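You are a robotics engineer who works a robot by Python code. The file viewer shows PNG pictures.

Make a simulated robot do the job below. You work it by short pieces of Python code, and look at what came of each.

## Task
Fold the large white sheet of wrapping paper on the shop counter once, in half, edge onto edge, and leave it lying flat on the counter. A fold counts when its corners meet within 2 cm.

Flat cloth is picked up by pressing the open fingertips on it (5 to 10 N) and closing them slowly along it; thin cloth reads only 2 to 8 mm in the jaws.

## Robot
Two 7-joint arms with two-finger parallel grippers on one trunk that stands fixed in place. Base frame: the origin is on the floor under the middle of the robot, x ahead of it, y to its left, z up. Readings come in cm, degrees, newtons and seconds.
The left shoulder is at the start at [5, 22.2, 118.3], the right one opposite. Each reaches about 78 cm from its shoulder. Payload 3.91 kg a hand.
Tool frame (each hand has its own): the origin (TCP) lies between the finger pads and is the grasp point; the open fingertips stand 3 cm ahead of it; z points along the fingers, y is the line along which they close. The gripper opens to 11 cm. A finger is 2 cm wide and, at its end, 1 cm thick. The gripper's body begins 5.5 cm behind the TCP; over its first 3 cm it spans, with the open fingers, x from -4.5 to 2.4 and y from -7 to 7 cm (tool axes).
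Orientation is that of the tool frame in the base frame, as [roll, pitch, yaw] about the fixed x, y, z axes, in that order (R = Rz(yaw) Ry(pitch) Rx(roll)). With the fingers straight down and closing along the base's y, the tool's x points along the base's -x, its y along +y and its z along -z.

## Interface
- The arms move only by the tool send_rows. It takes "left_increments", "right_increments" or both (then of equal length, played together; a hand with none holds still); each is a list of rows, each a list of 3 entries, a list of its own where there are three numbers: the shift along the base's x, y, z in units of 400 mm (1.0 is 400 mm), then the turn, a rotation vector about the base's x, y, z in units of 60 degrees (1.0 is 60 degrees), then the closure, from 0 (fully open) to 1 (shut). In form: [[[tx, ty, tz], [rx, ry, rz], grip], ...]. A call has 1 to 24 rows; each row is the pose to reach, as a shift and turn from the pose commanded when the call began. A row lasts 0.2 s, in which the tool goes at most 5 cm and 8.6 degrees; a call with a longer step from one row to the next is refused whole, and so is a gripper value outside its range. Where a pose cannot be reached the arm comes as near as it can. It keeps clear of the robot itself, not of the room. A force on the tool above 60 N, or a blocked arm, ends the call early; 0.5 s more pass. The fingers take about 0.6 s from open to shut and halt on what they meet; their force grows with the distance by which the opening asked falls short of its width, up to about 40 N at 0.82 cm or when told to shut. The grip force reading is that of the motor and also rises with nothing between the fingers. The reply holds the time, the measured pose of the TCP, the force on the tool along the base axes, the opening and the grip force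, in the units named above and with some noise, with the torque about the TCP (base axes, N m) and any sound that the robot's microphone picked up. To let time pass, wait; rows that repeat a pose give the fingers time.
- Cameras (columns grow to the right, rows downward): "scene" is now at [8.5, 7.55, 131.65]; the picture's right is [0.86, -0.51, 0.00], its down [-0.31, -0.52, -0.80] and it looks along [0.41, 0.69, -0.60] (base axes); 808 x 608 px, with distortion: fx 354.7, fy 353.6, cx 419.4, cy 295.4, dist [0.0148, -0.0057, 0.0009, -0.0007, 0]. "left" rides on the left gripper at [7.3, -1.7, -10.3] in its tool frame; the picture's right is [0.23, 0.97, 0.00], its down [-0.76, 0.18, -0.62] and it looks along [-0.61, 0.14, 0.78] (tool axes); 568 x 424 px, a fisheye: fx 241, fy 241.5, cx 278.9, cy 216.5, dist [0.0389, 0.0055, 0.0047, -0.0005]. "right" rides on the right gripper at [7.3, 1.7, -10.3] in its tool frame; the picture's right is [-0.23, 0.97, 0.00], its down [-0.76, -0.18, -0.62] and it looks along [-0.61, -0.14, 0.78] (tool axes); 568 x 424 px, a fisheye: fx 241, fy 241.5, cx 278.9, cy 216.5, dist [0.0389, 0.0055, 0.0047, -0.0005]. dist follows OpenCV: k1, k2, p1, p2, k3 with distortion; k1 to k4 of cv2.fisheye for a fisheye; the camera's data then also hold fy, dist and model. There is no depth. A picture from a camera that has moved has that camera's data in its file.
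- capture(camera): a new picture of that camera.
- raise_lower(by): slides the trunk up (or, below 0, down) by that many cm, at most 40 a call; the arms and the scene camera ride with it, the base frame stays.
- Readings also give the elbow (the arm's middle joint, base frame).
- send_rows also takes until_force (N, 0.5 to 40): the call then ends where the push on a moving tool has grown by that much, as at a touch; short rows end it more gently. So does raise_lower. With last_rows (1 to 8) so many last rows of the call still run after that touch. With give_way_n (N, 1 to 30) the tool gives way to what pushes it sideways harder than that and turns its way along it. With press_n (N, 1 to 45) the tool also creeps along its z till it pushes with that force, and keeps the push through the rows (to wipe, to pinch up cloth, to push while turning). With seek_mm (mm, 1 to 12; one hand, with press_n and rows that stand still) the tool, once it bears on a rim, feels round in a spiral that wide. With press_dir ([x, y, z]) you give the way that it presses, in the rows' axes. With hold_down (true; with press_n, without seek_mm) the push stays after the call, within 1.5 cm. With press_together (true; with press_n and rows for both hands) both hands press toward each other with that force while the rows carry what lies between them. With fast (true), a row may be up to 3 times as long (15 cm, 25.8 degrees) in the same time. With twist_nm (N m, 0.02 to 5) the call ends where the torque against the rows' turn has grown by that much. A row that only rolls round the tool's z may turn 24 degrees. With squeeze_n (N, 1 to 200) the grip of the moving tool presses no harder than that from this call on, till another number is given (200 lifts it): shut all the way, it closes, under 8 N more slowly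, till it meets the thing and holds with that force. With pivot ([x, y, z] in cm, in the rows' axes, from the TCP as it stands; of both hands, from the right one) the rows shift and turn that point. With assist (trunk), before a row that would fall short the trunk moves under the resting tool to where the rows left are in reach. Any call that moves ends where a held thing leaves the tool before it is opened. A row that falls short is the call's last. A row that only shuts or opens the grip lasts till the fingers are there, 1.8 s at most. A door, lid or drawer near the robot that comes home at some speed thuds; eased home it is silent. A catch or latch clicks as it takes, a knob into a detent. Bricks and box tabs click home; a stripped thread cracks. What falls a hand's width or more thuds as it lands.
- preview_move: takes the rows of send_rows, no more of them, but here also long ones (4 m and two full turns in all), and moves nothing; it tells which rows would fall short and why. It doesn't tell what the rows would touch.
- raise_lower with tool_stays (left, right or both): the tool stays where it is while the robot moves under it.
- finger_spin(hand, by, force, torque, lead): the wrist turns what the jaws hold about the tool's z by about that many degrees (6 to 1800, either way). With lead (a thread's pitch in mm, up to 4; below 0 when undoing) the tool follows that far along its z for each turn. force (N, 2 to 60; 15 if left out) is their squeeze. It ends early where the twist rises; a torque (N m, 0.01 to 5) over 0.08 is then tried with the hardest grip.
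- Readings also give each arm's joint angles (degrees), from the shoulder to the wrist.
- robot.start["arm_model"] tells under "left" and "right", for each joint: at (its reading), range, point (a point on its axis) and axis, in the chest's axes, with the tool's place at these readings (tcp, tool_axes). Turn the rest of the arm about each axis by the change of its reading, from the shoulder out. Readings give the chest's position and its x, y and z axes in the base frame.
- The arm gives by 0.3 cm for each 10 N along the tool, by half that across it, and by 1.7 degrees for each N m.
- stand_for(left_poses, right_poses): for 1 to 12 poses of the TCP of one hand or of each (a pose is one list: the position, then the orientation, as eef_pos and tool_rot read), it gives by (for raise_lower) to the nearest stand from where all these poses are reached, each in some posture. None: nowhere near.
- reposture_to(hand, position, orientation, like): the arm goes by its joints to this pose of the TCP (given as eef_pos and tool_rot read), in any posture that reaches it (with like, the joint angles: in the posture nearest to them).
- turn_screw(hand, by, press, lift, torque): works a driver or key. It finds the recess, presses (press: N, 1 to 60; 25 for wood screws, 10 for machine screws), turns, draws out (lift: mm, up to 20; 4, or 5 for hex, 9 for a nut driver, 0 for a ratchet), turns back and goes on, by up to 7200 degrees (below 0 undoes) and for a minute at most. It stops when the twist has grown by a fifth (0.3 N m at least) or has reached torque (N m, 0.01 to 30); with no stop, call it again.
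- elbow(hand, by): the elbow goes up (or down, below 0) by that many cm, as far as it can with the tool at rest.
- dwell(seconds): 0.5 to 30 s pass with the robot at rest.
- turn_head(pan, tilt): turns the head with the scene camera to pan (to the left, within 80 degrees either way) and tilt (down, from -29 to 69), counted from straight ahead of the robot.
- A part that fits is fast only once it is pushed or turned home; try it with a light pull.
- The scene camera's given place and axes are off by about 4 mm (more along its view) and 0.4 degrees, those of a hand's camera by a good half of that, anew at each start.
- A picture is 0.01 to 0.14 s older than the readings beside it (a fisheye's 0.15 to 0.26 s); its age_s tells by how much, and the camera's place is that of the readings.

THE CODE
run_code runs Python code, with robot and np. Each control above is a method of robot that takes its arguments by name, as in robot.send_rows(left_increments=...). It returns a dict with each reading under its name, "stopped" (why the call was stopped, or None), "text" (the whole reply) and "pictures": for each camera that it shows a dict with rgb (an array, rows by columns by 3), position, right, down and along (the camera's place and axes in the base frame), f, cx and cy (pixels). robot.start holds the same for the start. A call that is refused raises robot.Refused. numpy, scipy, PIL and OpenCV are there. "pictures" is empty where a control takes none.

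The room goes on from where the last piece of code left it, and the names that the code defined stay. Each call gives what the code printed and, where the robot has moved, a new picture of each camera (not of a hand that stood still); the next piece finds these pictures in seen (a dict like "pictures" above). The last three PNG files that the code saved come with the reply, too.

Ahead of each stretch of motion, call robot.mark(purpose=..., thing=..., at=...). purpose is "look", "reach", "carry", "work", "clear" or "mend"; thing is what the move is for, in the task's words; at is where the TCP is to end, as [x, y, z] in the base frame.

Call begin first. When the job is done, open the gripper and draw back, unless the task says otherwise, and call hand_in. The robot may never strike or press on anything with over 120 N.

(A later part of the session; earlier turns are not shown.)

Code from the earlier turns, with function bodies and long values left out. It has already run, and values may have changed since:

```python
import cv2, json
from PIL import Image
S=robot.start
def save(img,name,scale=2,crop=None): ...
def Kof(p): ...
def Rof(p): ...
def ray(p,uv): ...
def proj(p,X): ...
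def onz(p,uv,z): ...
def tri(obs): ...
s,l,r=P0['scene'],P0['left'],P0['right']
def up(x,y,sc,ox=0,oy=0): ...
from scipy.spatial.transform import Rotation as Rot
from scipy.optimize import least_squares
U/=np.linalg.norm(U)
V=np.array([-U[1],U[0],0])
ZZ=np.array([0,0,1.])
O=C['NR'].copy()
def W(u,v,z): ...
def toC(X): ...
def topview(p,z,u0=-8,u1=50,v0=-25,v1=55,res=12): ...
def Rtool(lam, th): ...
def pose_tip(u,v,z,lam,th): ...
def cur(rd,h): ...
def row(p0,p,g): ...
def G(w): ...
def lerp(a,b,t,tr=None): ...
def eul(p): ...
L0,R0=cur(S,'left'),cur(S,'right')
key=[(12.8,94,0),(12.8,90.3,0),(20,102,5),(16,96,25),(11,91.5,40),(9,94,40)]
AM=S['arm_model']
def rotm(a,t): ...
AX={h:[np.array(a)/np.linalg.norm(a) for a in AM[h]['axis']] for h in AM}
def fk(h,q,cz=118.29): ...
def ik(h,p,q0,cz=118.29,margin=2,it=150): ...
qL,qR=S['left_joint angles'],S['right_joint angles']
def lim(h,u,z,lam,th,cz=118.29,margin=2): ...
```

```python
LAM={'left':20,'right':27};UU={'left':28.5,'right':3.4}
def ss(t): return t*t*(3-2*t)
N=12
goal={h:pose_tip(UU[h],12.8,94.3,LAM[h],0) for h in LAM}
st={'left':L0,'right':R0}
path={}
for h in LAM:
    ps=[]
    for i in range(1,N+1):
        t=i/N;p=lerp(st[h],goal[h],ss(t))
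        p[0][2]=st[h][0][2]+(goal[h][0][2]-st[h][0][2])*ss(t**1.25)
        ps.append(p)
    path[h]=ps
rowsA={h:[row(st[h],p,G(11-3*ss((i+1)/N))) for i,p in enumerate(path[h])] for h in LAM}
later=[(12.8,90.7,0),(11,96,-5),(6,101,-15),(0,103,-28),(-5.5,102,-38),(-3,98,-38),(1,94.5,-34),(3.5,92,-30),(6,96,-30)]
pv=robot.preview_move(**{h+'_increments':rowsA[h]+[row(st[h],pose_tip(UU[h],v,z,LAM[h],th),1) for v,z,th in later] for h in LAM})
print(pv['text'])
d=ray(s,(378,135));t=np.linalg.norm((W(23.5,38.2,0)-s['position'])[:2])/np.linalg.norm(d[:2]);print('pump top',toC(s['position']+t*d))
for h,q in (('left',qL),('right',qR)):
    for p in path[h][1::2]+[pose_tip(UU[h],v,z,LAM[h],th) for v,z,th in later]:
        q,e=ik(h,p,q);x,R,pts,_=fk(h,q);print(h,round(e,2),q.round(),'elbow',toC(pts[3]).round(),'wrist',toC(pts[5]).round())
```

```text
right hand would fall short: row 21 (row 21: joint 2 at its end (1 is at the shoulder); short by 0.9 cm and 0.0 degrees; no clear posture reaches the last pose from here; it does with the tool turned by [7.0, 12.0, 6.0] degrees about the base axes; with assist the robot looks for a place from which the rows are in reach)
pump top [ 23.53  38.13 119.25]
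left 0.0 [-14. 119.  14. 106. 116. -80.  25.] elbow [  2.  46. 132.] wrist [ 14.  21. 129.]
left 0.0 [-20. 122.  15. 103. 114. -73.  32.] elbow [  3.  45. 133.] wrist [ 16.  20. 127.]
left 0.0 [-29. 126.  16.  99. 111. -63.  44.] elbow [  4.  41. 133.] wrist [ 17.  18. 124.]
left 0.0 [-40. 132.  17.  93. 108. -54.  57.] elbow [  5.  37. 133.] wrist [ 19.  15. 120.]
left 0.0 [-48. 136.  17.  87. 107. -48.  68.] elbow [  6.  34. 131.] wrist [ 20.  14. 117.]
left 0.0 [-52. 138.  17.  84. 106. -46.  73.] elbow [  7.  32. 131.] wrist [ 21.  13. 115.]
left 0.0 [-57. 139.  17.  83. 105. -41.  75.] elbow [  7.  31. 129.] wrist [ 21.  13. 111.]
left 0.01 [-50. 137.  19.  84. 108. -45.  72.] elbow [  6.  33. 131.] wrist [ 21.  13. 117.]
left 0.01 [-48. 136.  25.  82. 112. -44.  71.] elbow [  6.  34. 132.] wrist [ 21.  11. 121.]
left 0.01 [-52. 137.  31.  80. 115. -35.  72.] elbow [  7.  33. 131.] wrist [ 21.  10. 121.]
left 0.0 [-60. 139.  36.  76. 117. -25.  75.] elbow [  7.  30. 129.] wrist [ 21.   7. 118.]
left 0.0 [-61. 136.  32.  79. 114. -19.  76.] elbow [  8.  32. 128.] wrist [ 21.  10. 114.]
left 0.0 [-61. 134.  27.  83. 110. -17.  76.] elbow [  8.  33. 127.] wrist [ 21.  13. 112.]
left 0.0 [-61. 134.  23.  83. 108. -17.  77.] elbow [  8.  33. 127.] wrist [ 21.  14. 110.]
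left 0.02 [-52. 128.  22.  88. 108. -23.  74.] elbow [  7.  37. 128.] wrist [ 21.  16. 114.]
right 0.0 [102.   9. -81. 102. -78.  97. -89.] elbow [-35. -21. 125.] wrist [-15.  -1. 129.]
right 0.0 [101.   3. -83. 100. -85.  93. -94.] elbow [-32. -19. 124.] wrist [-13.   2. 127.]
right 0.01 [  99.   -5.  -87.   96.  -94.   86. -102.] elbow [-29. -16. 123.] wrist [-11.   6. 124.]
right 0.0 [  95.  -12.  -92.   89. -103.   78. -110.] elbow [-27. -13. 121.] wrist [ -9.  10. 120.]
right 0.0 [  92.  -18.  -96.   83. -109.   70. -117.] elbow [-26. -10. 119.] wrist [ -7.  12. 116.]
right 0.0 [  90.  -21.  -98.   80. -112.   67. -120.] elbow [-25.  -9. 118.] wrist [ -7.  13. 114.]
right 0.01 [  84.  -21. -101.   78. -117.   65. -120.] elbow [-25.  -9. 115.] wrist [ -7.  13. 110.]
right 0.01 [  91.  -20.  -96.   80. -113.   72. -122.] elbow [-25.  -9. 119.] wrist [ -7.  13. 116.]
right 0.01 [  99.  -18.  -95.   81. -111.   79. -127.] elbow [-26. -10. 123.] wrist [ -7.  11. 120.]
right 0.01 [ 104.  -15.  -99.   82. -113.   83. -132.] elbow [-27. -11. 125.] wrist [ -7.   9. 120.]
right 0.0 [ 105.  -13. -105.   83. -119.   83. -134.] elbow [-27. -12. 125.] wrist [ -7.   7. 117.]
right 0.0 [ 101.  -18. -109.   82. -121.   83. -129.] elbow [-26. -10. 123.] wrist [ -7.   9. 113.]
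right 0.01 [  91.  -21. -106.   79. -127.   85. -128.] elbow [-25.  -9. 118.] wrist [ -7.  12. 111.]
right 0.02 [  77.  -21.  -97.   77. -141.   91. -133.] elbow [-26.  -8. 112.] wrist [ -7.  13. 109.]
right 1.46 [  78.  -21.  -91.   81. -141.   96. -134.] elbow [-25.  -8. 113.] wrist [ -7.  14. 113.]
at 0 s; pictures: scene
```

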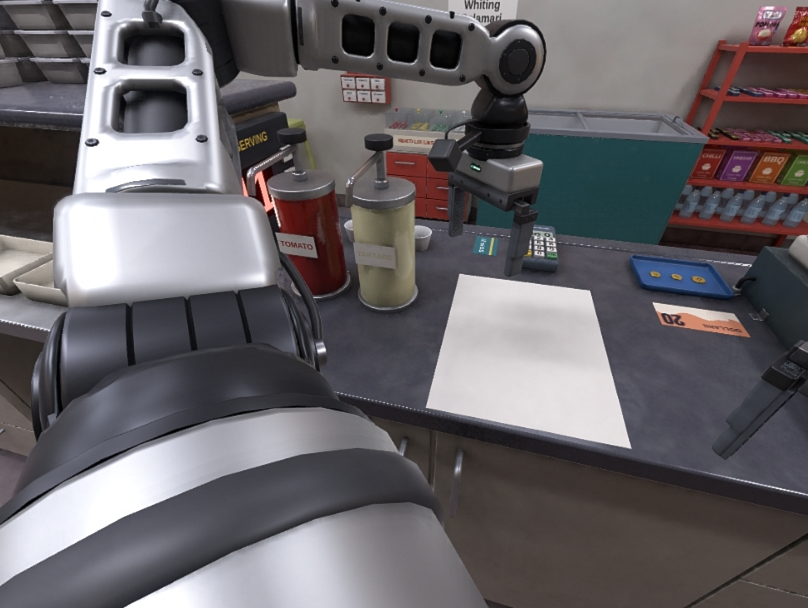

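```python
def show(rd):
    print('stopped',rd['stopped'],'t',rd['clock'])
    for h in ('left','right'):
        p,R=cur(rd,h);tip=p+3*R[:,2]
        B=np.stack([U,V,ZZ])
        print(h,'tip',toC(tip),'zax',B@R[:,2],'yax',np.round(B@R[:,1],3).tolist(),'F',B@np.array(rd[h+'_ft_force']),'T',B@np.array(rd[h+'_ft_torque']),'w',rd[h+'_gripper_width'],'gf',rd[h+'_gripper_force'],'q',rd[h+'_joint angles'])
robot.mark(purpose='reach',thing='sheet of wrapping paper',at=list(map(float,goal['left'][0])))
rd=robot.send_rows(left_increments=rowsA['left'],right_increments=rowsA['right'])
cmd=dict(goal)
show(rd);print(rd['text'])
```

```text
stopped None t 3.0
left tip [28.46 12.65 94.37] zax [ 0.34 -0.   -0.94] yax [-0.004, 1.0, -0.002] F [-0.22 -0.35 -0.1 ] T [-0.02 -0.01  0.01] w 8.01 gf 0.0 q [-52.5, 137.9, 18.1, 83.9, 105.7, -46.5, 72.9]
right tip [ 3.44 12.69 94.19] zax [ 0.45  0.   -0.89] yax [-0.004, 1.0, -0.002] F [ 0.21 -0.22  0.2 ] T [ 0.04 -0.01 -0.02] w 8.02 gf 0.1 q [90.4, -20.7, -99.0, 79.5, -111.5, 66.1, -119.8]
clock: 3.0
left_eef_pos: [52.64, 43.12, 97.19]
left_tool_rot: [-179.9, 19.9, -133.3]
left_ft_force: [0.1, -0.4, -0.1]
left_ft_torque: [-0.01, -0.02, 0.01]
left_gripper_width: 8.01
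left_gripper_force: 0.0
left_joint angles: [-52.5, 137.9, 18.1, 83.9, 105.7, -46.5, 72.9]
left_elbow: [24.19, 41.78, 130.5]
right_eef_pos: [35.13, 24.78, 96.86]
right_tool_rot: [-179.9, 27.0, -133.3]
right_ft_force: [0.3, 0.0, 0.2]
right_ft_torque: [0.03, 0.02, -0.02]
right_gripper_width: 8.02
right_gripper_force: 0.1
right_joint angles: [90.4, -20.7, -99.0, 79.5, -111.5, 66.1, -119.8]
right_elbow: [32.14, -9.85, 117.98]
left joints allow a turn about the tool's z of: [240.0, -100.0]
right joints allow a turn about the tool's z of: [190.0, -50.0]
trunk travel left (down, up): [-42.5, 5.7]
chest position: [0.0, -0.01, 118.29]
chest axes: [[1.0, 0.0, 0.0], [0.0, 1.0, 0.0001], [0.0, -0.0001, 1.0]]
head pan, tilt: [59.3, 37.1]
at 3 s; pictures: scene, right, left
```

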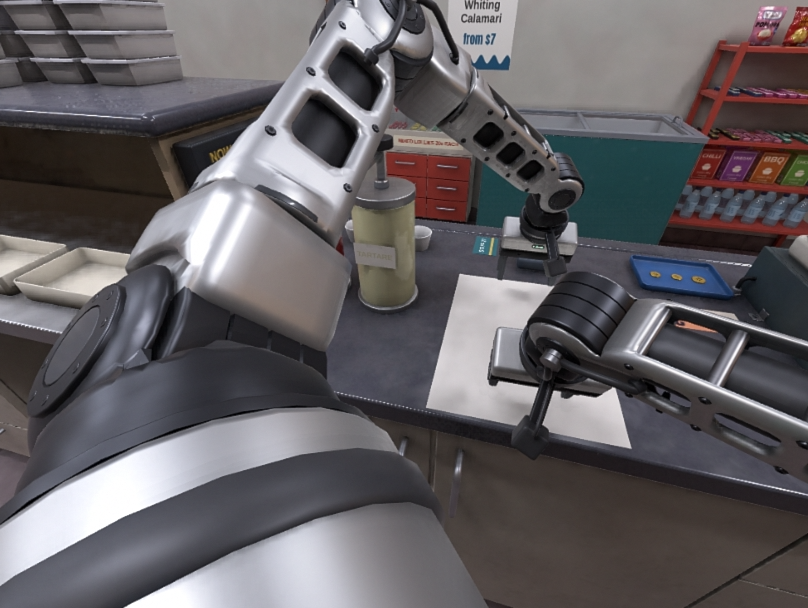

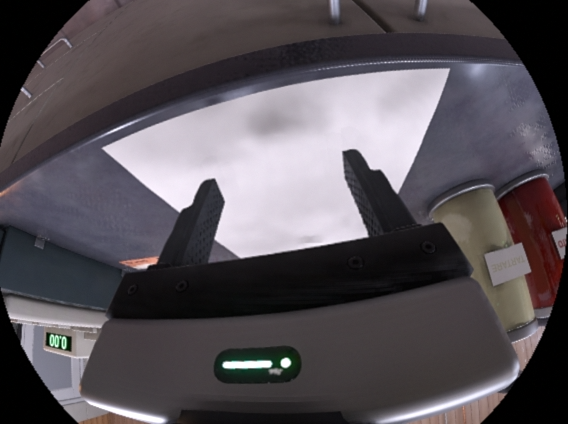

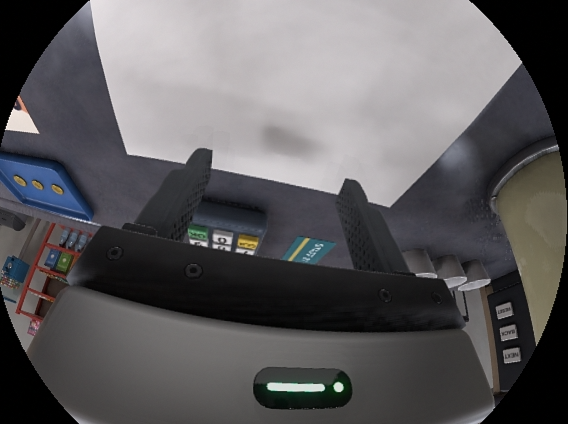

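```python
P1=dict(seen)
def subc(p,uv,w=5):
    g=cv2.cvtColor(p['rgb'],cv2.COLOR_RGB2GRAY)
    return cv2.cornerSubPix(g,np.array([[uv]],np.float32),(w,w),(-1,-1),(3,50,.001))[0,0]
obs={'NR':[(P1['right'],(102,148)),(P1['scene'],(631,448)),(l,(102,126))],
     'NL':[(P1['right'],(450,68)),(P1['scene'],(426,407))],
     'FR':[(P1['left'],(127,154)),(s,(589,290)),(r,(472,236))],
     'FL':[(P1['left'],(390,207)),(P1['scene'],(459,274)),(r,(554,152))]}
for k,o in obs.items():
    o=[(p,subc(p,uv,4)) for p,uv in o];X,e=tri(o);print(k,toC(X),e,[uv for p,uv in o],[toC(onz(p,uv,90.2)) for p,uv in o])
# check the cameras against their own fingers
def tipbox(rd,h):
    p,R=cur(rd,h);w=rd[h+'_gripper_width']/2
    return [p+R@np.array([x,sg*y,3]) for sg in(-1,1) for x,y in((-1,w),(1,w),(1,w+1),(-1,w+1))]
for h in('left','right'):
    im=cv2.resize(P1[h]['rgb'],None,fx=3,fy=3,interpolation=cv2.INTER_CUBIC)
    for X in tipbox(rd,h):
        uv=(proj(P1[h],X)+.5)*3-.5;cv2.circle(im,tuple(int(round(a)) for a in uv),2,(255,0,0),-1)
    Image.fromarray(im[100:850,200:1500]).save(h+'.png')
```

```text
NR [-0.54  0.33 90.81] [0.26, 0.14, 0.19] [array([101.25, 147.5 ], dtype=float32), array([631.12, 448.39], dtype=float32), array([100.63, 125.17], dtype=float32)] [array([-0.32, -0.  , 90.2 ]), array([ 0.05, -0.02, 90.2 ]), array([-0.8 , -0.43, 90.2 ])]
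NL [ 0.42 25.94 89.54] [0.13, 0.13] [array([449.66,  67.97], dtype=float32), array([425.33, 407.44], dtype=float32)] [array([-0.21, 25.29, 90.2 ]), array([ 0.12, 25.85, 90.2 ])]
FR [32.66 -0.03 90.67] [0.24, 0.4, 0.41] [array([127.21, 154.12], dtype=float32), array([589.45, 290.22], dtype=float32), array([472.37, 236.71], dtype=float32)] [array([33.38, -0.75, 90.2 ]), array([33.87, -0.06, 90.2 ]), array([32.68, -0.14, 90.2 ])]
FL [34.06 25.87 89.91] [0.08, 0.35, 0.28] [array([388.99, 207.25], dtype=float32), array([459.19, 273.14], dtype=float32), array([554.27, 153.14], dtype=float32)] [array([33.6 , 25.48, 90.2 ]), array([34.25, 25.83, 90.2 ]), array([33.04, 25.58, 90.2 ])]
at 3 s; pictures: left.png, right.png
```

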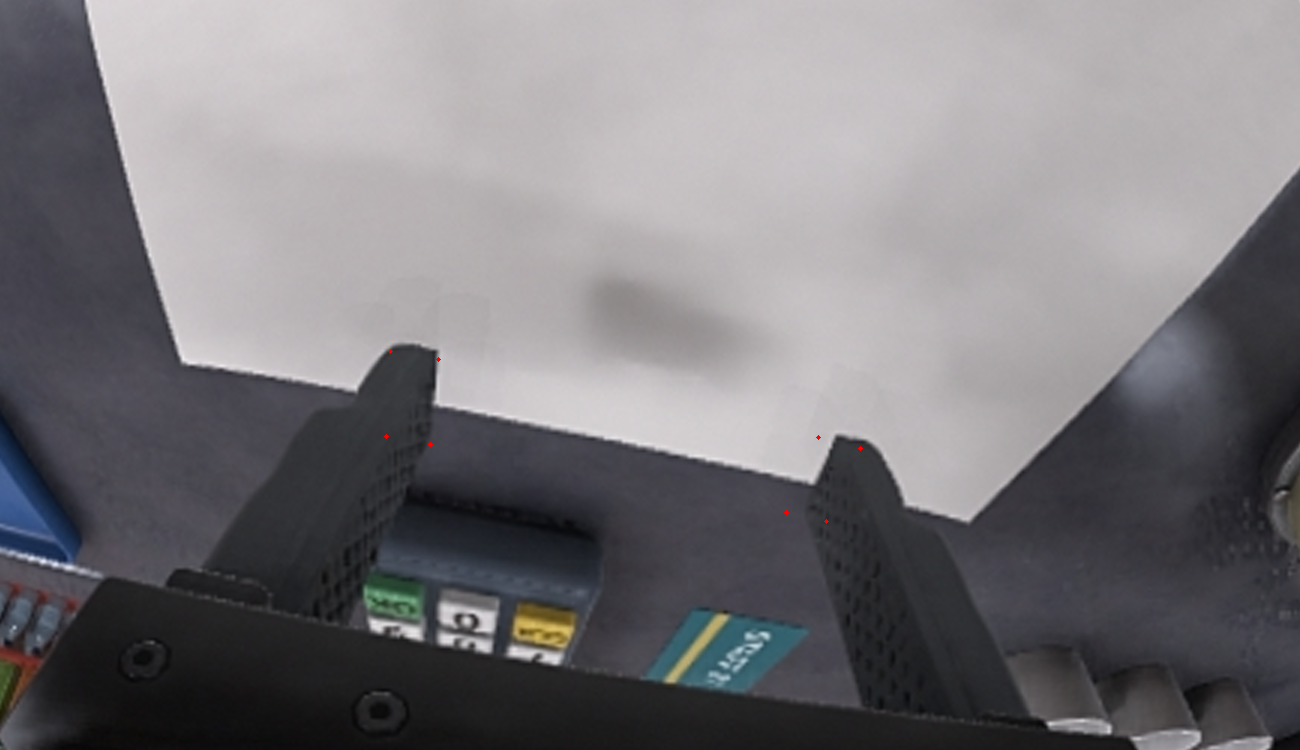

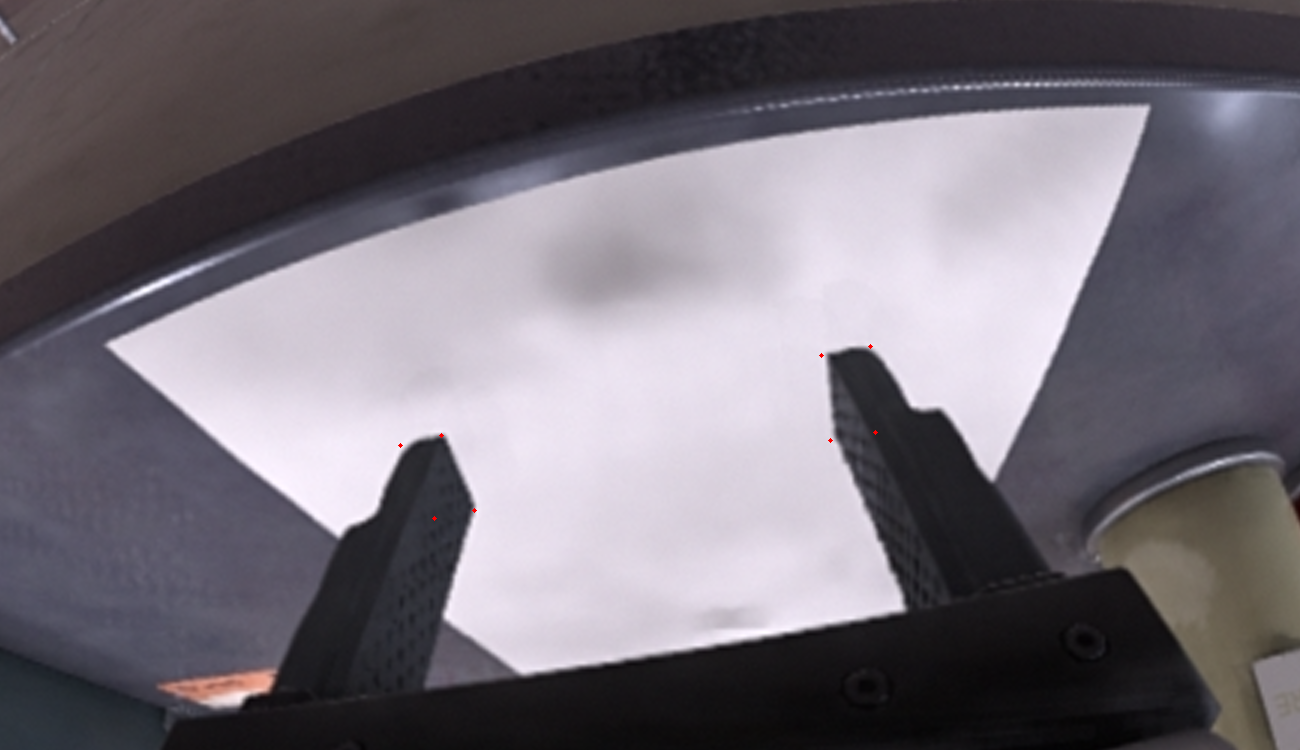

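```python
def adj(p,d):
    R=Rof(p);R2=R@Rot.from_rotvec(np.radians(d[3:])).as_matrix();q=dict(p)
    q['position']=p['position']+R@d[:3];q['right'],q['down'],q['along']=R2.T;return q
ob=[('scene',s,'NR',(631,448)),('scene',s,'NL',(426,407)),('scene',s,'FR',(589,290)),('scene',s,'FL',(459,274)),
    ('left',l,'NR',(102,126)),('right',r,'FR',(472,236)),('right',r,'FL',(554,152)),
    ('right',P1['right'],'NR',(102,148)),('right',P1['right'],'NL',(450,68)),('left',P1['left'],'FR',(127,154)),('left',P1['left'],'FL',(390,207))]
ob=[(c,p,k,subc(p,uv,4)) for c,p,k,uv in ob]
fo=[('left',1,-1,up(638,450,3)),('left',1,1,up(1036,536,3)),('right',1,-1,up(643,535,3)),('right',-1,-1,up(675,610,3)),('right',1,1,up(1028,453,3)),('right',-1,1,up(1034,528,3))]
rd1=rd
def sheet(x):
    c,sn=np.cos(x[2]),np.sin(x[2]);out={}
    for k,(a,b) in {'NR':(-1,-1),'NL':(-1,1),'FR':(1,-1),'FL':(1,1)}.items():
        a*=x[4]/2;b*=x[5]/2;out[k]=W(x[0]+c*a-sn*b,x[1]+sn*a+c*b,x[3])
    return out
def res(x):
    Cn=sheet(x);D={'scene':x[6:12],'left':x[12:18],'right':x[18:24]};o=[]
    for c,p,k,uv in ob:o+=list((proj(adj(p,D[c]),Cn[k])-uv)/1.0)
    for h,sx,sy,uv in fo:
        p,R=cur(rd1,h);X=p+R@np.array([sx*x[24],sy*(4+x[25]),3+x[26]]);o+=list((proj(adj(P1[h],D[h]),X)-uv)/.8)
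    o+=list(x[6:9]/.3)+list(x[9:12]/.3)+list(x[12:15]/.17)+list(x[15:18]/.2)+list(x[18:21]/.17)+list(x[21:24]/.2)+[(x[24]-.95)/.1,x[25]/.15,x[26]/.1]
    return np.array(o)
x0=np.r_[17,12.8,0,90.2,34,26,np.zeros(18),.95,0,0]
f=least_squares(res,x0);print(f.x[:6],f.x[6:24].reshape(3,6),f.x[24:],np.abs(f.fun).max())
print('sd',np.sqrt(np.diag(np.linalg.inv(f.jac.T@f.jac)))[:6])
CAL={'scene':f.x[6:12],'left':f.x[12:18],'right':f.x[18:24]}
print({k:toC(v) for k,v in sheet(f.x).items()})
```

```text
[16.68 12.45 -0.01 90.22 33.89 25.81] [[ 0.1   0.17 -0.12 -0.09  0.28  0.1 ]
 [-0.22  0.06  0.34 -0.02  0.14  0.01]
 [-0.05  0.1  -0.22 -0.11 -0.14  0.32]] [ 0.96  0.12 -0.03] 2.013612889282595
sd [0.15 0.06 0.   0.14 0.14 0.2 ]
{'NR': array([-0.38, -0.31, 90.22]), 'NL': array([-0.15, 25.5 , 90.22]), 'FR': array([33.5 , -0.61, 90.22]), 'FL': array([33.73, 25.21, 90.22])}
at 3 s; pictures: none, as the robot has not moved
```

```python
VV={'left':12.37,'right':12.58};UU={'left':28.8,'right':3.2}
tgt={h:pose_tip(UU[h],VV[h],90.2+.96*np.sin(np.radians(LAM[h]))+.45,LAM[h],0) for h in LAM}
now={h:(cur(rd,h)[0],cmd[h][1]) for h in LAM}
robot.mark(purpose='reach',thing='sheet of wrapping paper',at=list(map(float,tgt['left'][0])))
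rd=robot.send_rows(**{h+'_increments':[row(now[h],lerp(now[h],tgt[h],t),G(8)) for t in (.3,.65,.9,1)] for h in LAM})
show(rd)
robot.mark(purpose='work',thing='sheet of wrapping paper',at=list(map(float,tgt['left'][0]-[0,0,.5])))
z3=[0.,0.,0.]
rd=robot.send_rows(left_increments=[[z3,z3,G(8)]]*4,right_increments=[[z3,z3,G(8)]]*4,press_n=7,press_dir=[0,0,-1])
show(rd);print(rd['text'])
```

```text
stopped None t 4.2
left tip [28.68 12.45 90.76] zax [ 0.34  0.   -0.94] yax [-0.004, 1.0, 0.002] F [-0.08 -0.35 -0.2 ] T [-0.02 -0.02  0.01] w 8.01 gf 0.1 q [-58.4, 139.0, 18.7, 81.4, 104.5, -42.7, 74.5]
right tip [ 3.11 12.69 91.08] zax [ 0.45  0.   -0.89] yax [-0.005, 1.0, -0.0] F [ 0.28 -0.15  0.8 ] T [ 0.01 -0.01  0.02] w 8.02 gf 0.0 q [87.5, -20.8, -102.6, 79.2, -114.4, 63.4, -118.1]
stopped None t 5.3
left tip [28.76 12.5  90.39] zax [ 0.35  0.   -0.94] yax [-0.007, 1.0, 0.0] F [0.82 1.61 6.4 ] T [ 0.04 -0.01 -0.03] w 8.01 gf 0.0 q [-59.4, 139.2, 18.8, 81.0, 104.1, -42.0, 74.9]
right tip [ 3.16 12.62 90.62] zax [ 0.46  0.   -0.89] yax [-0.007, 1.0, -0.0] F [-0.11 -1.77  9.6 ] T [ 0.01 -0.06  0.01] w 8.01 gf 0.1 q [86.8, -20.9, -103.5, 78.9, -115.3, 62.5, -117.8]
clock: 5.3
left_eef_pos: [52.95, 43.22, 93.2]
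left_tool_rot: [180.0, 20.3, -133.2]
left_ft_force: [-0.6, 1.7, 6.4]
left_mean force: [-0.37, 0.4, 3.07]
left_ft_torque: [0.03, 0.02, -0.03]
left_gripper_width: 8.01
left_gripper_force: 0.0
left_joint angles: [-59.4, 139.2, 18.8, 81.0, 104.1, -42.0, 74.9]
left_elbow: [25.72, 41.03, 128.3]
right_eef_pos: [34.98, 24.5, 93.28]
right_tool_rot: [-180.0, 27.6, -133.2]
right_ft_force: [1.2, -1.3, 9.6]
right_mean force: [0.35, -0.66, 2.52]
right_ft_torque: [0.05, -0.04, 0.01]
right_gripper_width: 8.01
right_gripper_force: 0.1
right_joint angles: [86.8, -20.9, -103.5, 78.9, -115.3, 62.5, -117.8]
right_elbow: [31.91, -9.78, 116.32]
left joints allow a turn about the tool's z of: [250.0, -100.0]
right joints allow a turn about the tool's z of: [180.0, -50.0]
trunk travel left (down, up): [-42.5, 5.7]
chest position: [-0.12, -0.01, 118.25]
chest axes: [[1.0, 0.0, 0.0012], [0.0, 1.0, 0.0009], [-0.0012, -0.0009, 1.0]]
head pan, tilt: [59.3, 37.1]
at 5 s; pictures: scene, right, left
```

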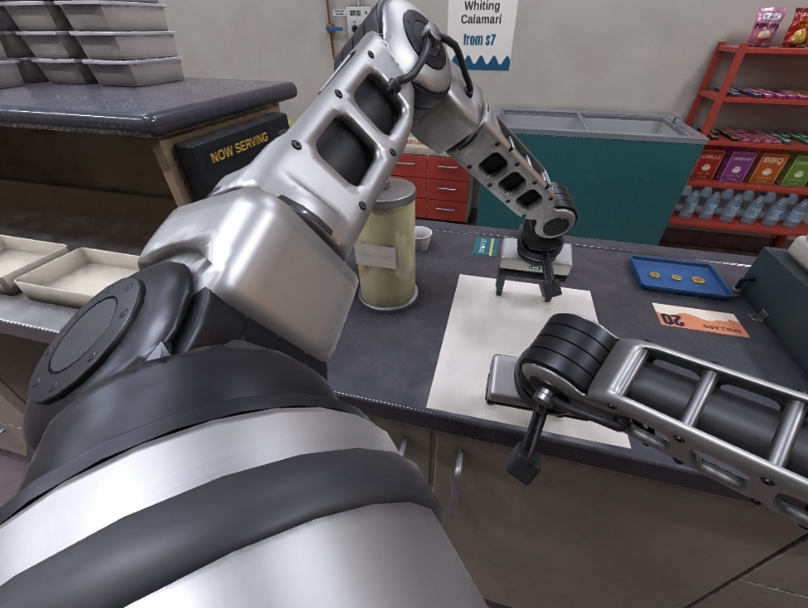

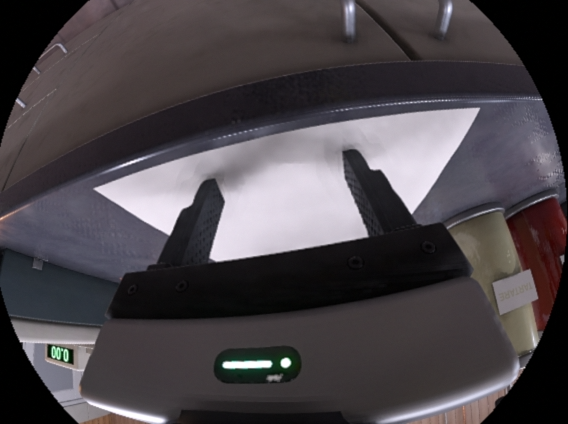

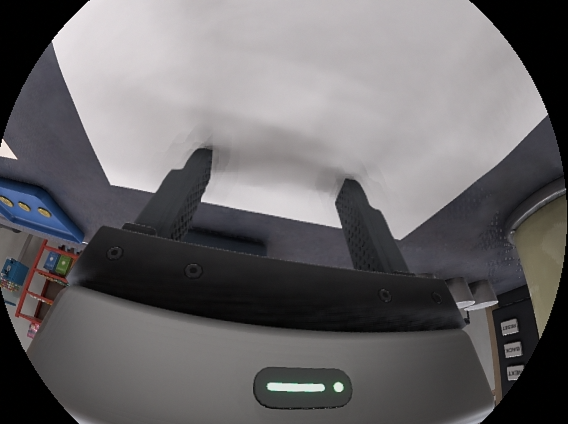

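```python
rows=[[z3,z3,G(w)] for w in np.linspace(7.5,4.5,7)]
rd=robot.send_rows(left_increments=rows,right_increments=rows,press_n=7,press_dir=[0,0,-1])
show(rd)
```

```text
stopped None t 8.3
left tip [28.73 12.45 90.39] zax [ 0.35 -0.   -0.94] yax [0.001, 1.0, -0.002] F [ 1.06 -0.1   7.7 ] T [ 0.12 -0.05 -0.05] w 4.45 gf 0.7 q [-59.2, 139.0, 18.9, 81.3, 103.9, -41.8, 74.8]
right tip [ 3.18 12.6  90.46] zax [ 0.46  0.   -0.89] yax [-0.006, 1.0, -0.002] F [0.37 0.77 7.9 ] T [ 0.04 -0.04  0.02] w 4.44 gf 0.3 q [86.9, -21.0, -103.4, 78.7, -114.9, 62.6, -118.2]
at 8 s; pictures: scene, right, left
```

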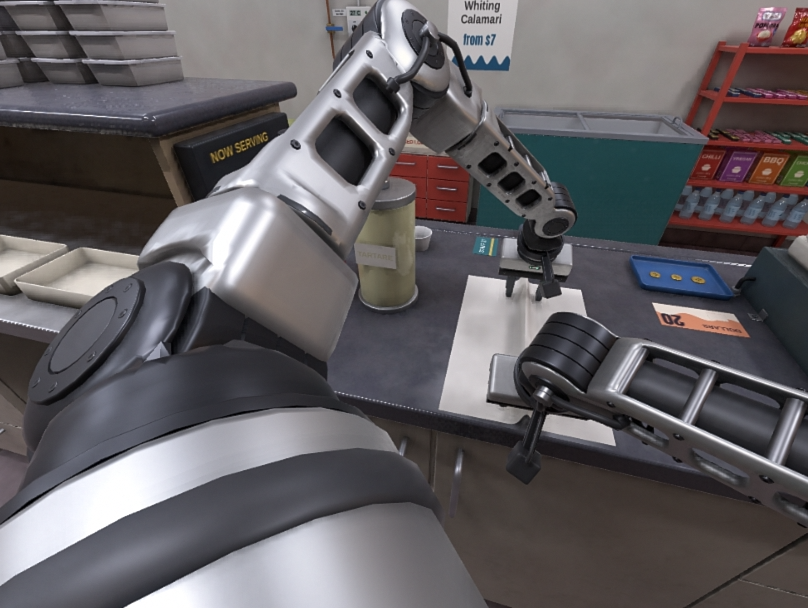

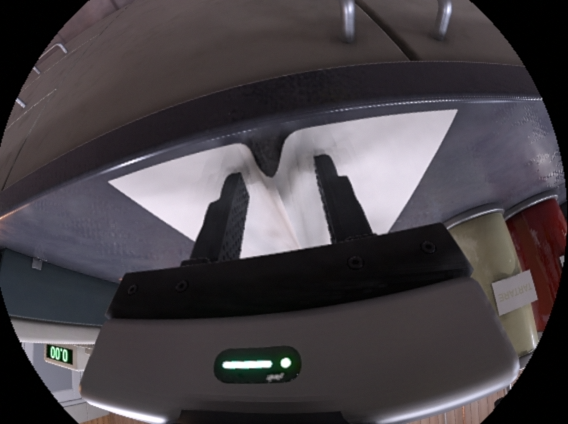

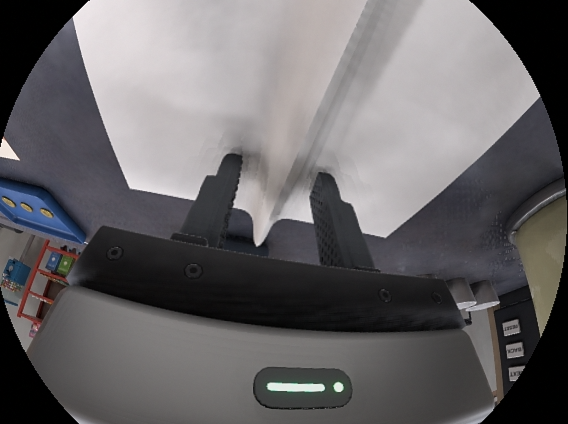

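```python
P2={k:adj(v,CAL[k]) for k,v in seen.items()}
def cm(p,uv,z=90.2): return toC(onz(p,subc(p,uv,4),z))
print('scene',[cm(P2['scene'],uv) for uv in [(439,410),(615,445),(468,275),(582,289)]])
print('right',[cm(P2['right'],uv) for uv in [(457,110),(108,181)]])
print('left',[cm(P2['left'],uv) for uv in [(385,238),(130,189)]])
save(P2['right']['rgb'],'r.png',3,(90,60,480,280));save(P2['left']['rgb'],'l.png',3,(60,0,520,300));save(P2['scene']['rgb'],'s.png',4,(420,230,660,470))
```

```text
scene [array([-0.14, 23.74, 90.2 ]), array([-0.38,  1.44, 90.2 ]), array([33.84, 23.42, 90.2 ]), array([33.36,  1.13, 90.2 ])]
right [array([-0.2 , 23.96, 90.2 ]), array([-0.59,  1.62, 90.2 ])]
left [array([34.03, 23.43, 90.2 ]), array([33.65,  0.76, 90.2 ])]
at 8 s; pictures: r.png, l.png, s.png
```

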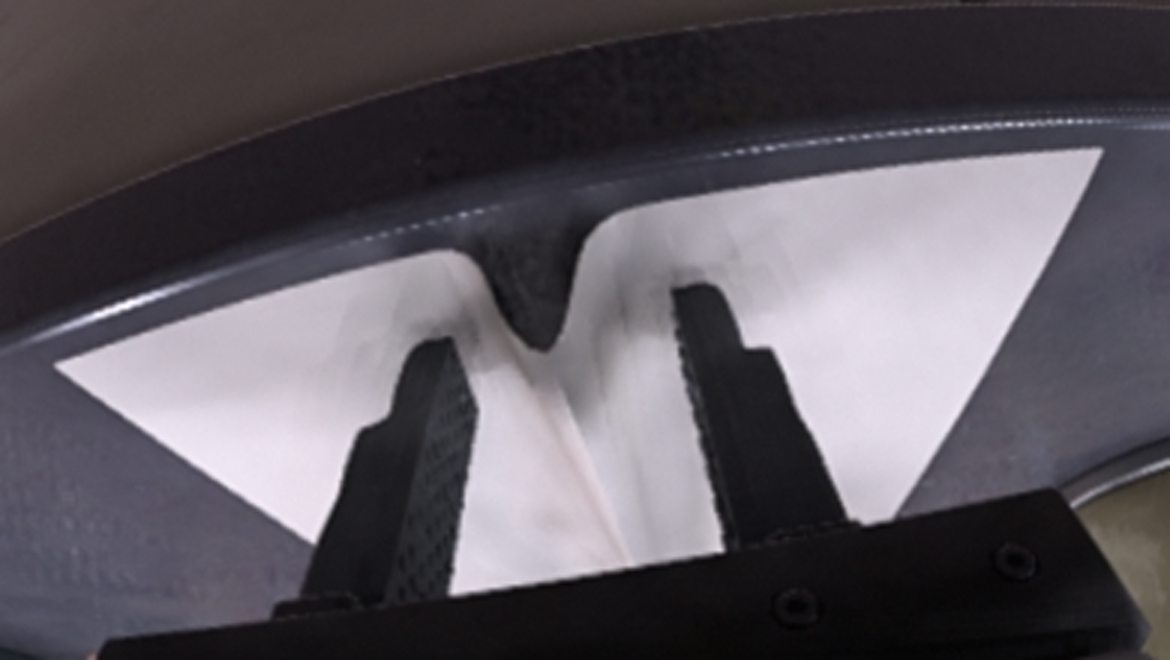

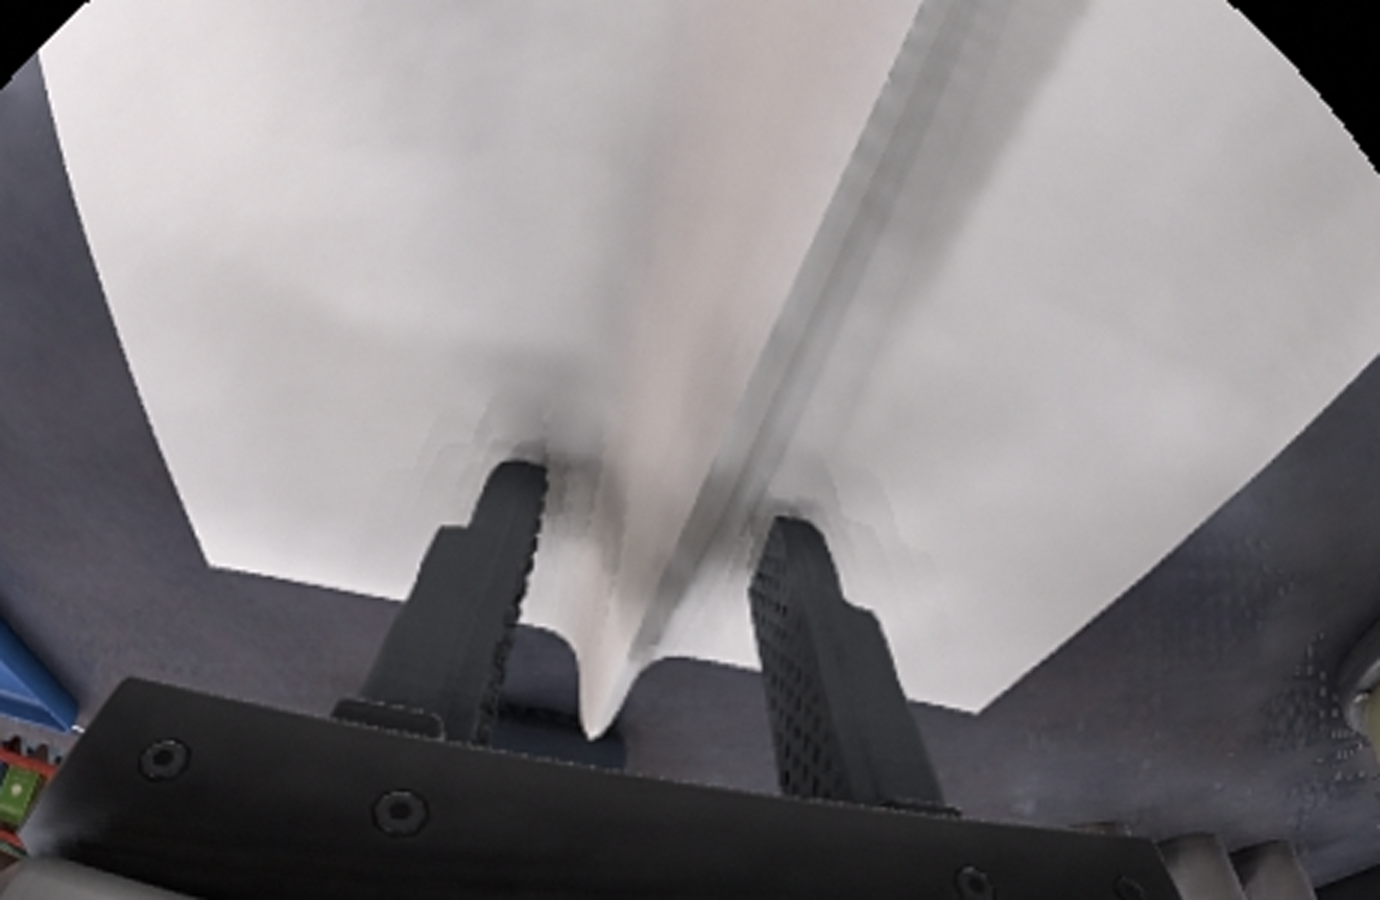

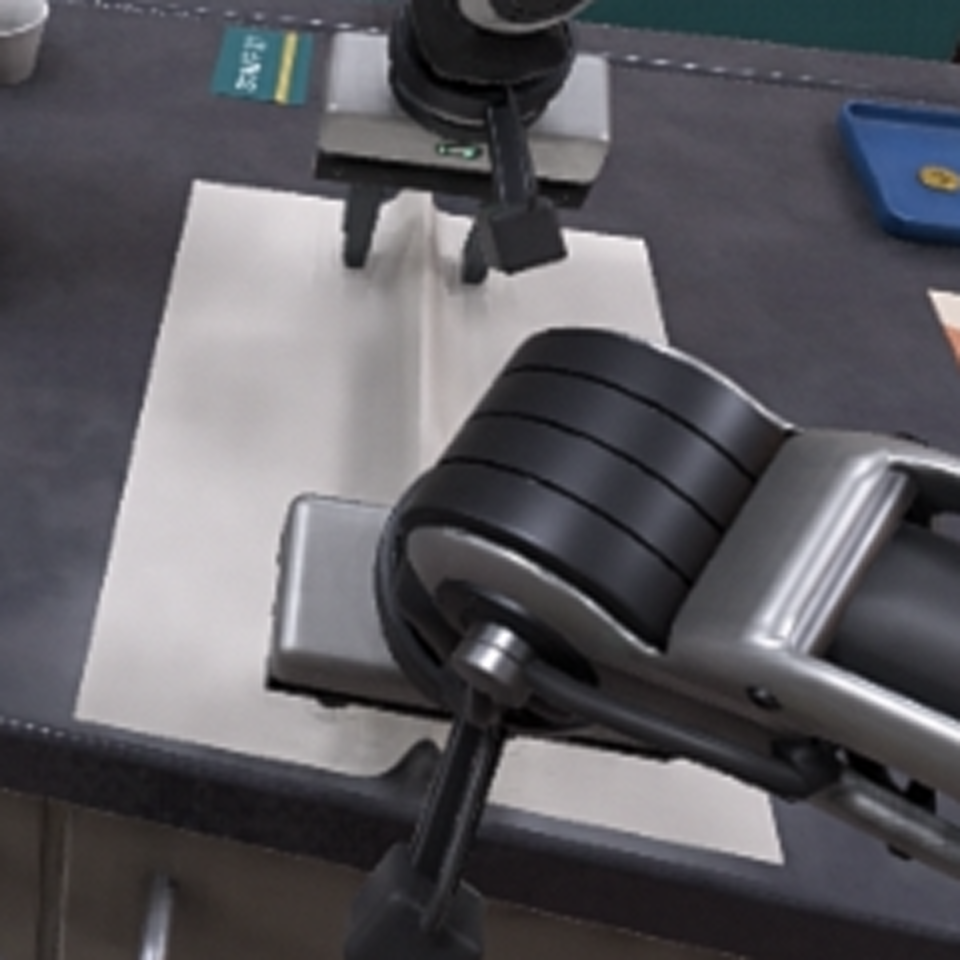

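```python
rows=[[z3,z3,G(w)] for w in (4.0,3.5,3.0,2.5,2.0,1.5,1.0,.5,0)]
rd=robot.send_rows(left_increments=rows,right_increments=rows,press_n=6,press_dir=[0,0,-1])
show(rd)
```

```text
stopped None t 16.7
left tip [28.67 12.3  90.41] zax [ 0.34 -0.   -0.94] yax [0.0, 1.0, 0.0] F [-1.22 -0.61  5.8 ] T [-0.05  0.09  0.01] w 0.2 gf 39.8 q [-59.3, 139.2, 19.0, 81.1, 104.2, -42.2, 74.8]
right tip [ 3.18 12.58 90.46] zax [ 0.46  0.   -0.89] yax [-0.002, 1.0, 0.002] F [1.02 1.11 6.2 ] T [-0.01 -0.06  0.  ] w 0.17 gf 40.2 q [86.9, -21.0, -103.5, 78.8, -114.9, 62.5, -117.9]
at 17 s; pictures: scene, right, left
```

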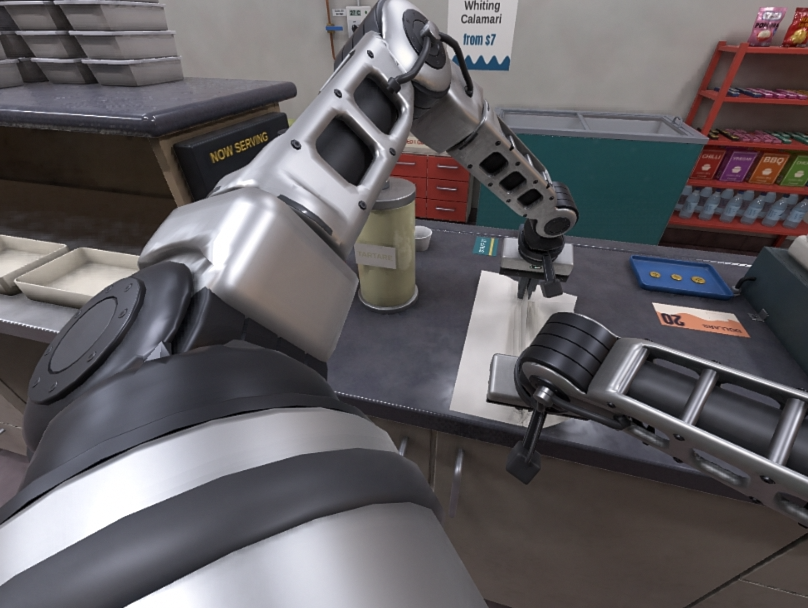

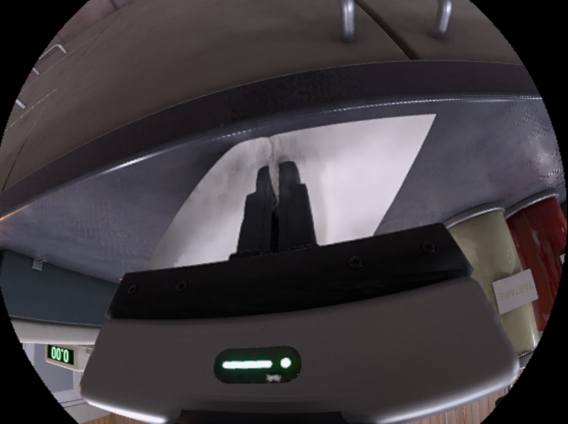

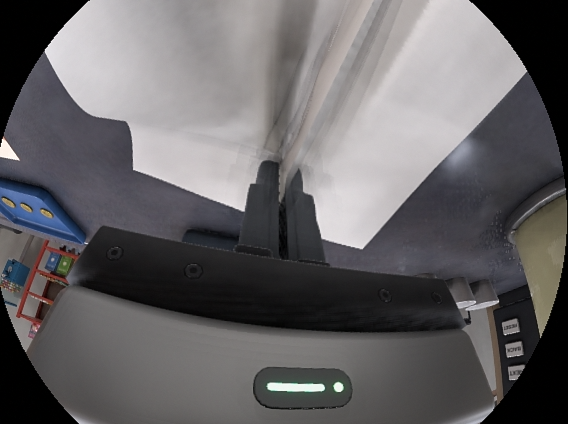

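```python
P3={k:adj(v,CAL[k]) for k,v in seen.items()}
print('scene',[cm(P3['scene'],uv) for uv in [(449,409),(482,270)]])
print('right',[cm(P3['right'],uv) for uv in [(436,114)]])
print('left',[cm(P3['left'],uv) for uv in [(363,249),(133,169)]])
save(P3['right']['rgb'],'r.png',3.5,(90,80,480,290));save(P3['left']['rgb'],'l.png',2.8,(20,0,540,300));save(P3['scene']['rgb'],'s.png',4.5,(420,230,660,470))
```

```text
scene [array([ 0.15, 22.3 , 90.2 ]), array([36.24, 20.86, 90.2 ])]
right [array([ 0.09, 22.5 , 90.2 ])]
left [array([37.03, 22.64, 90.2 ]), array([31.05,  1.89, 90.2 ])]
at 17 s; pictures: r.png, l.png, s.png
```

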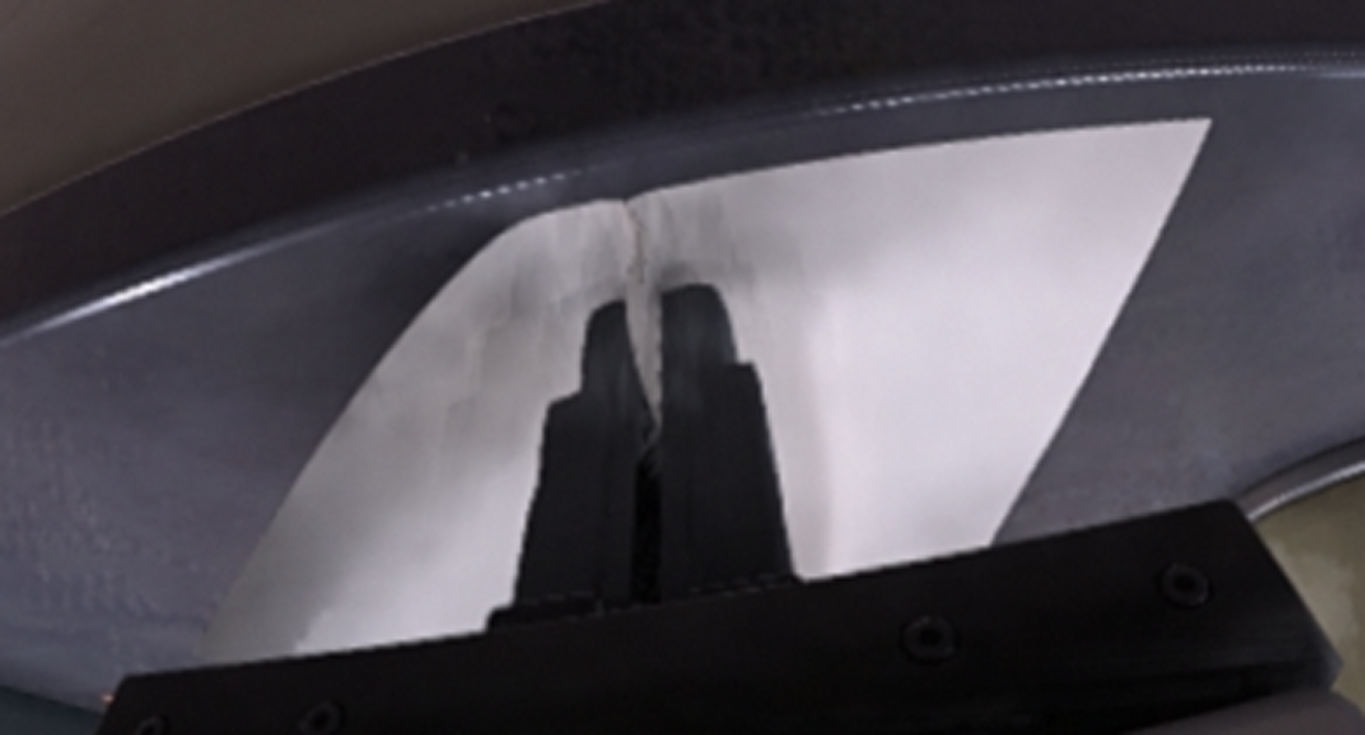

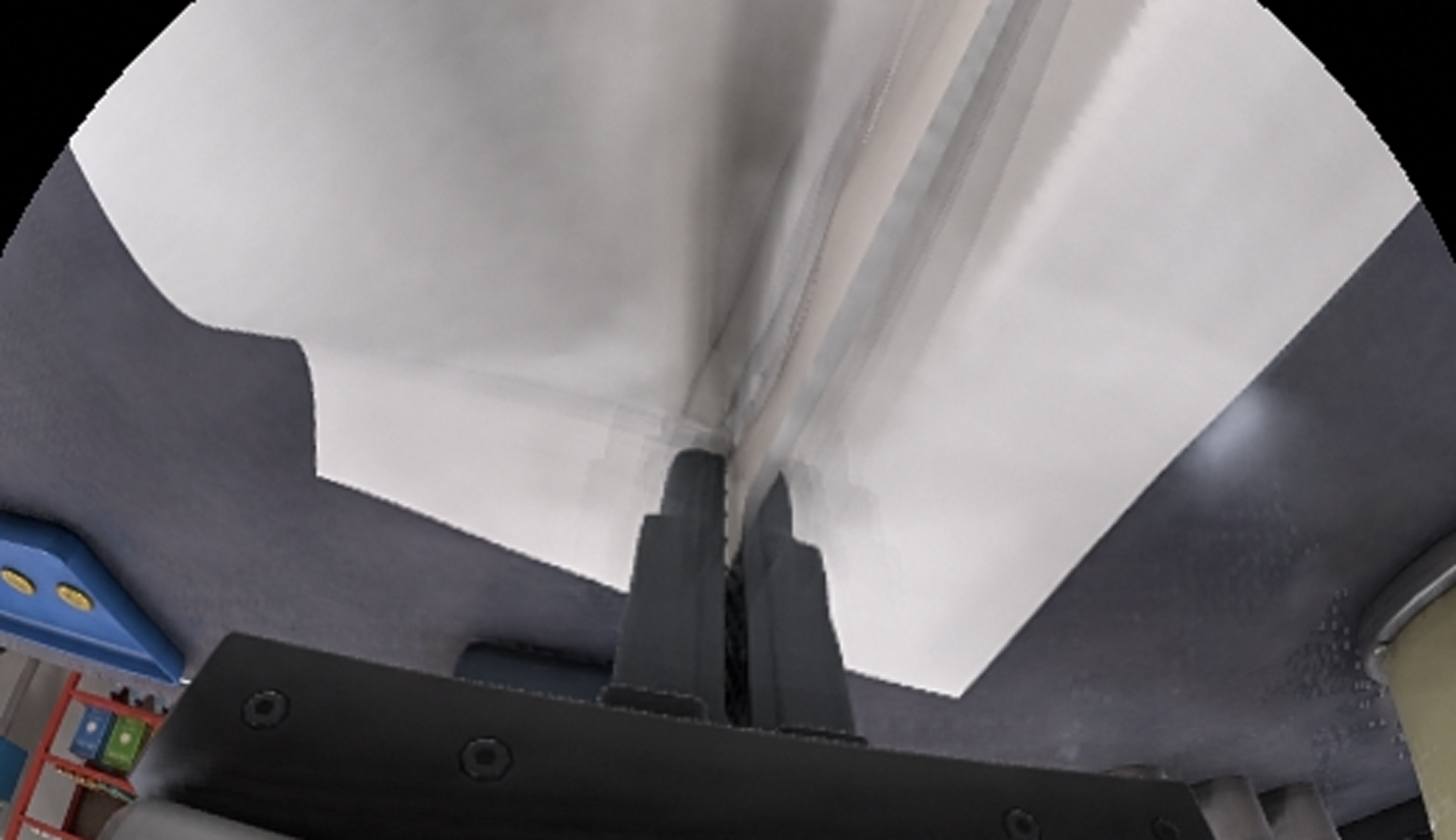

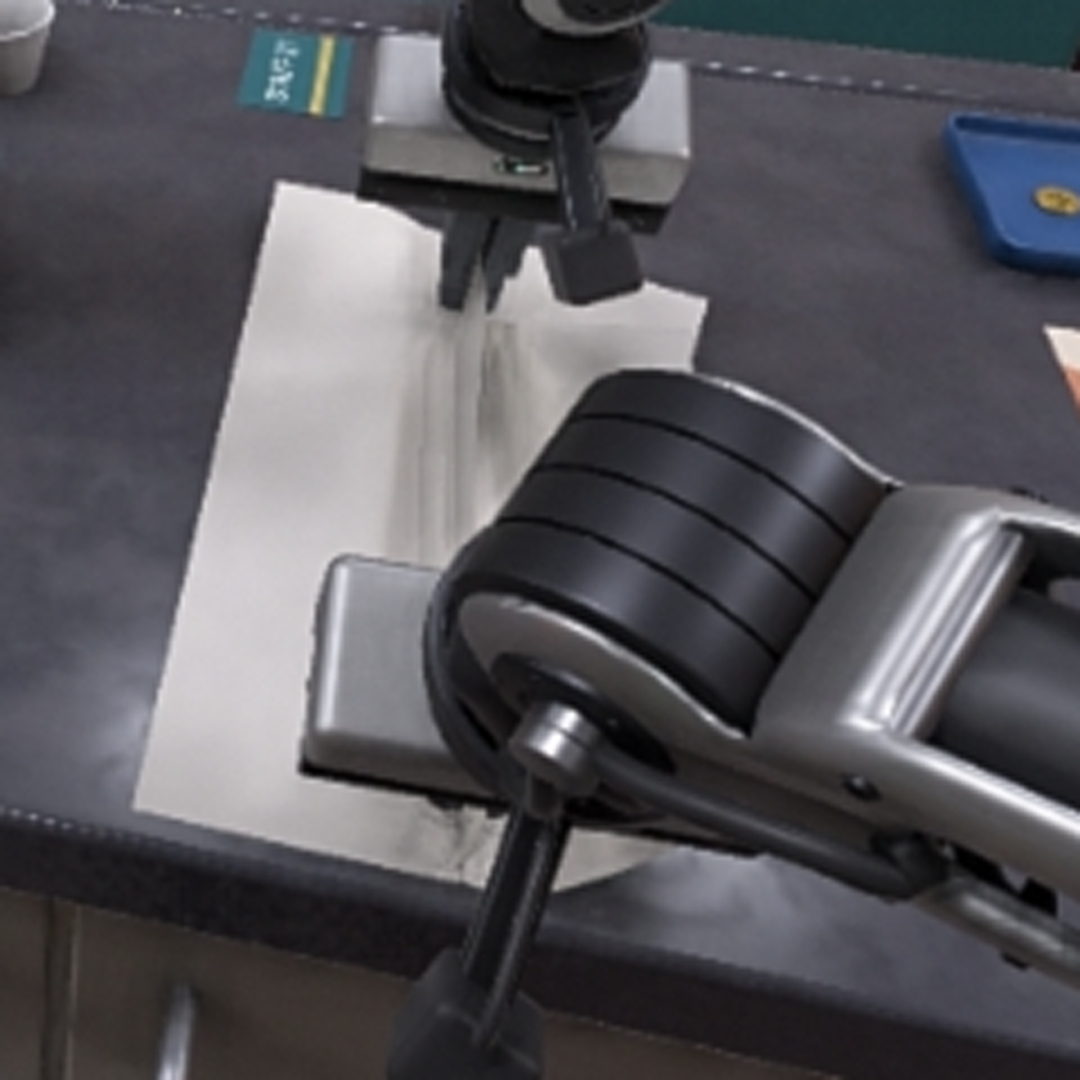

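```python
def tp(h,dv,z,th,du=0,dl=0): return pose_tip(UU[h]+du,VV[h]+dv,z,LAM[h]+dl,th)
# commanded pose is about 0.2 cm under the measured one while pressing
now={h:(cur(rd,h)[0]-[0,0,.17],Rtool(LAM[h],0)) for h in LAM}
N=12
ps={h:[] for h in LAM}
for i in range(1,N+1):
    t=ss(i/N)
    for h in LAM: ps[h].append(tp(h,-4*t**3,90.4+12.6*t,-10*t**3))
rw={h+'_increments':[row(now[h],p,1) for p in ps[h]] for h in LAM}
print(robot.preview_move(**rw)['text'])
robot.mark(purpose='work',thing='sheet of wrapping paper',at=list(map(float,ps['left'][-1][0])))
rd=robot.send_rows(**rw);cmd={h:ps[h][-1] for h in LAM}
show(rd)
```

```text
every row is in reach
stopped None t 20.0
left tip [ 28.87   8.45 102.96] zax [ 0.34 -0.17 -0.92] yax [0.0, 0.984, -0.176] F [-1.86 -0.66 -0.1 ] T [0.01 0.01 0.01] w 0.2 gf 40.5 q [-45.3, 135.4, 25.3, 81.7, 111.2, -51.3, 68.2]
right tip [  3.23   8.57 103.01] zax [ 0.46 -0.15 -0.88] yax [-0.005, 0.984, -0.177] F [1.16 1.1  0.7 ] T [ 0.04 -0.06 -0.02] w 0.17 gf 40.1 q [102.8, -18.6, -93.2, 81.0, -104.7, 76.4, -125.9]
at 20 s; pictures: scene, right, left
```

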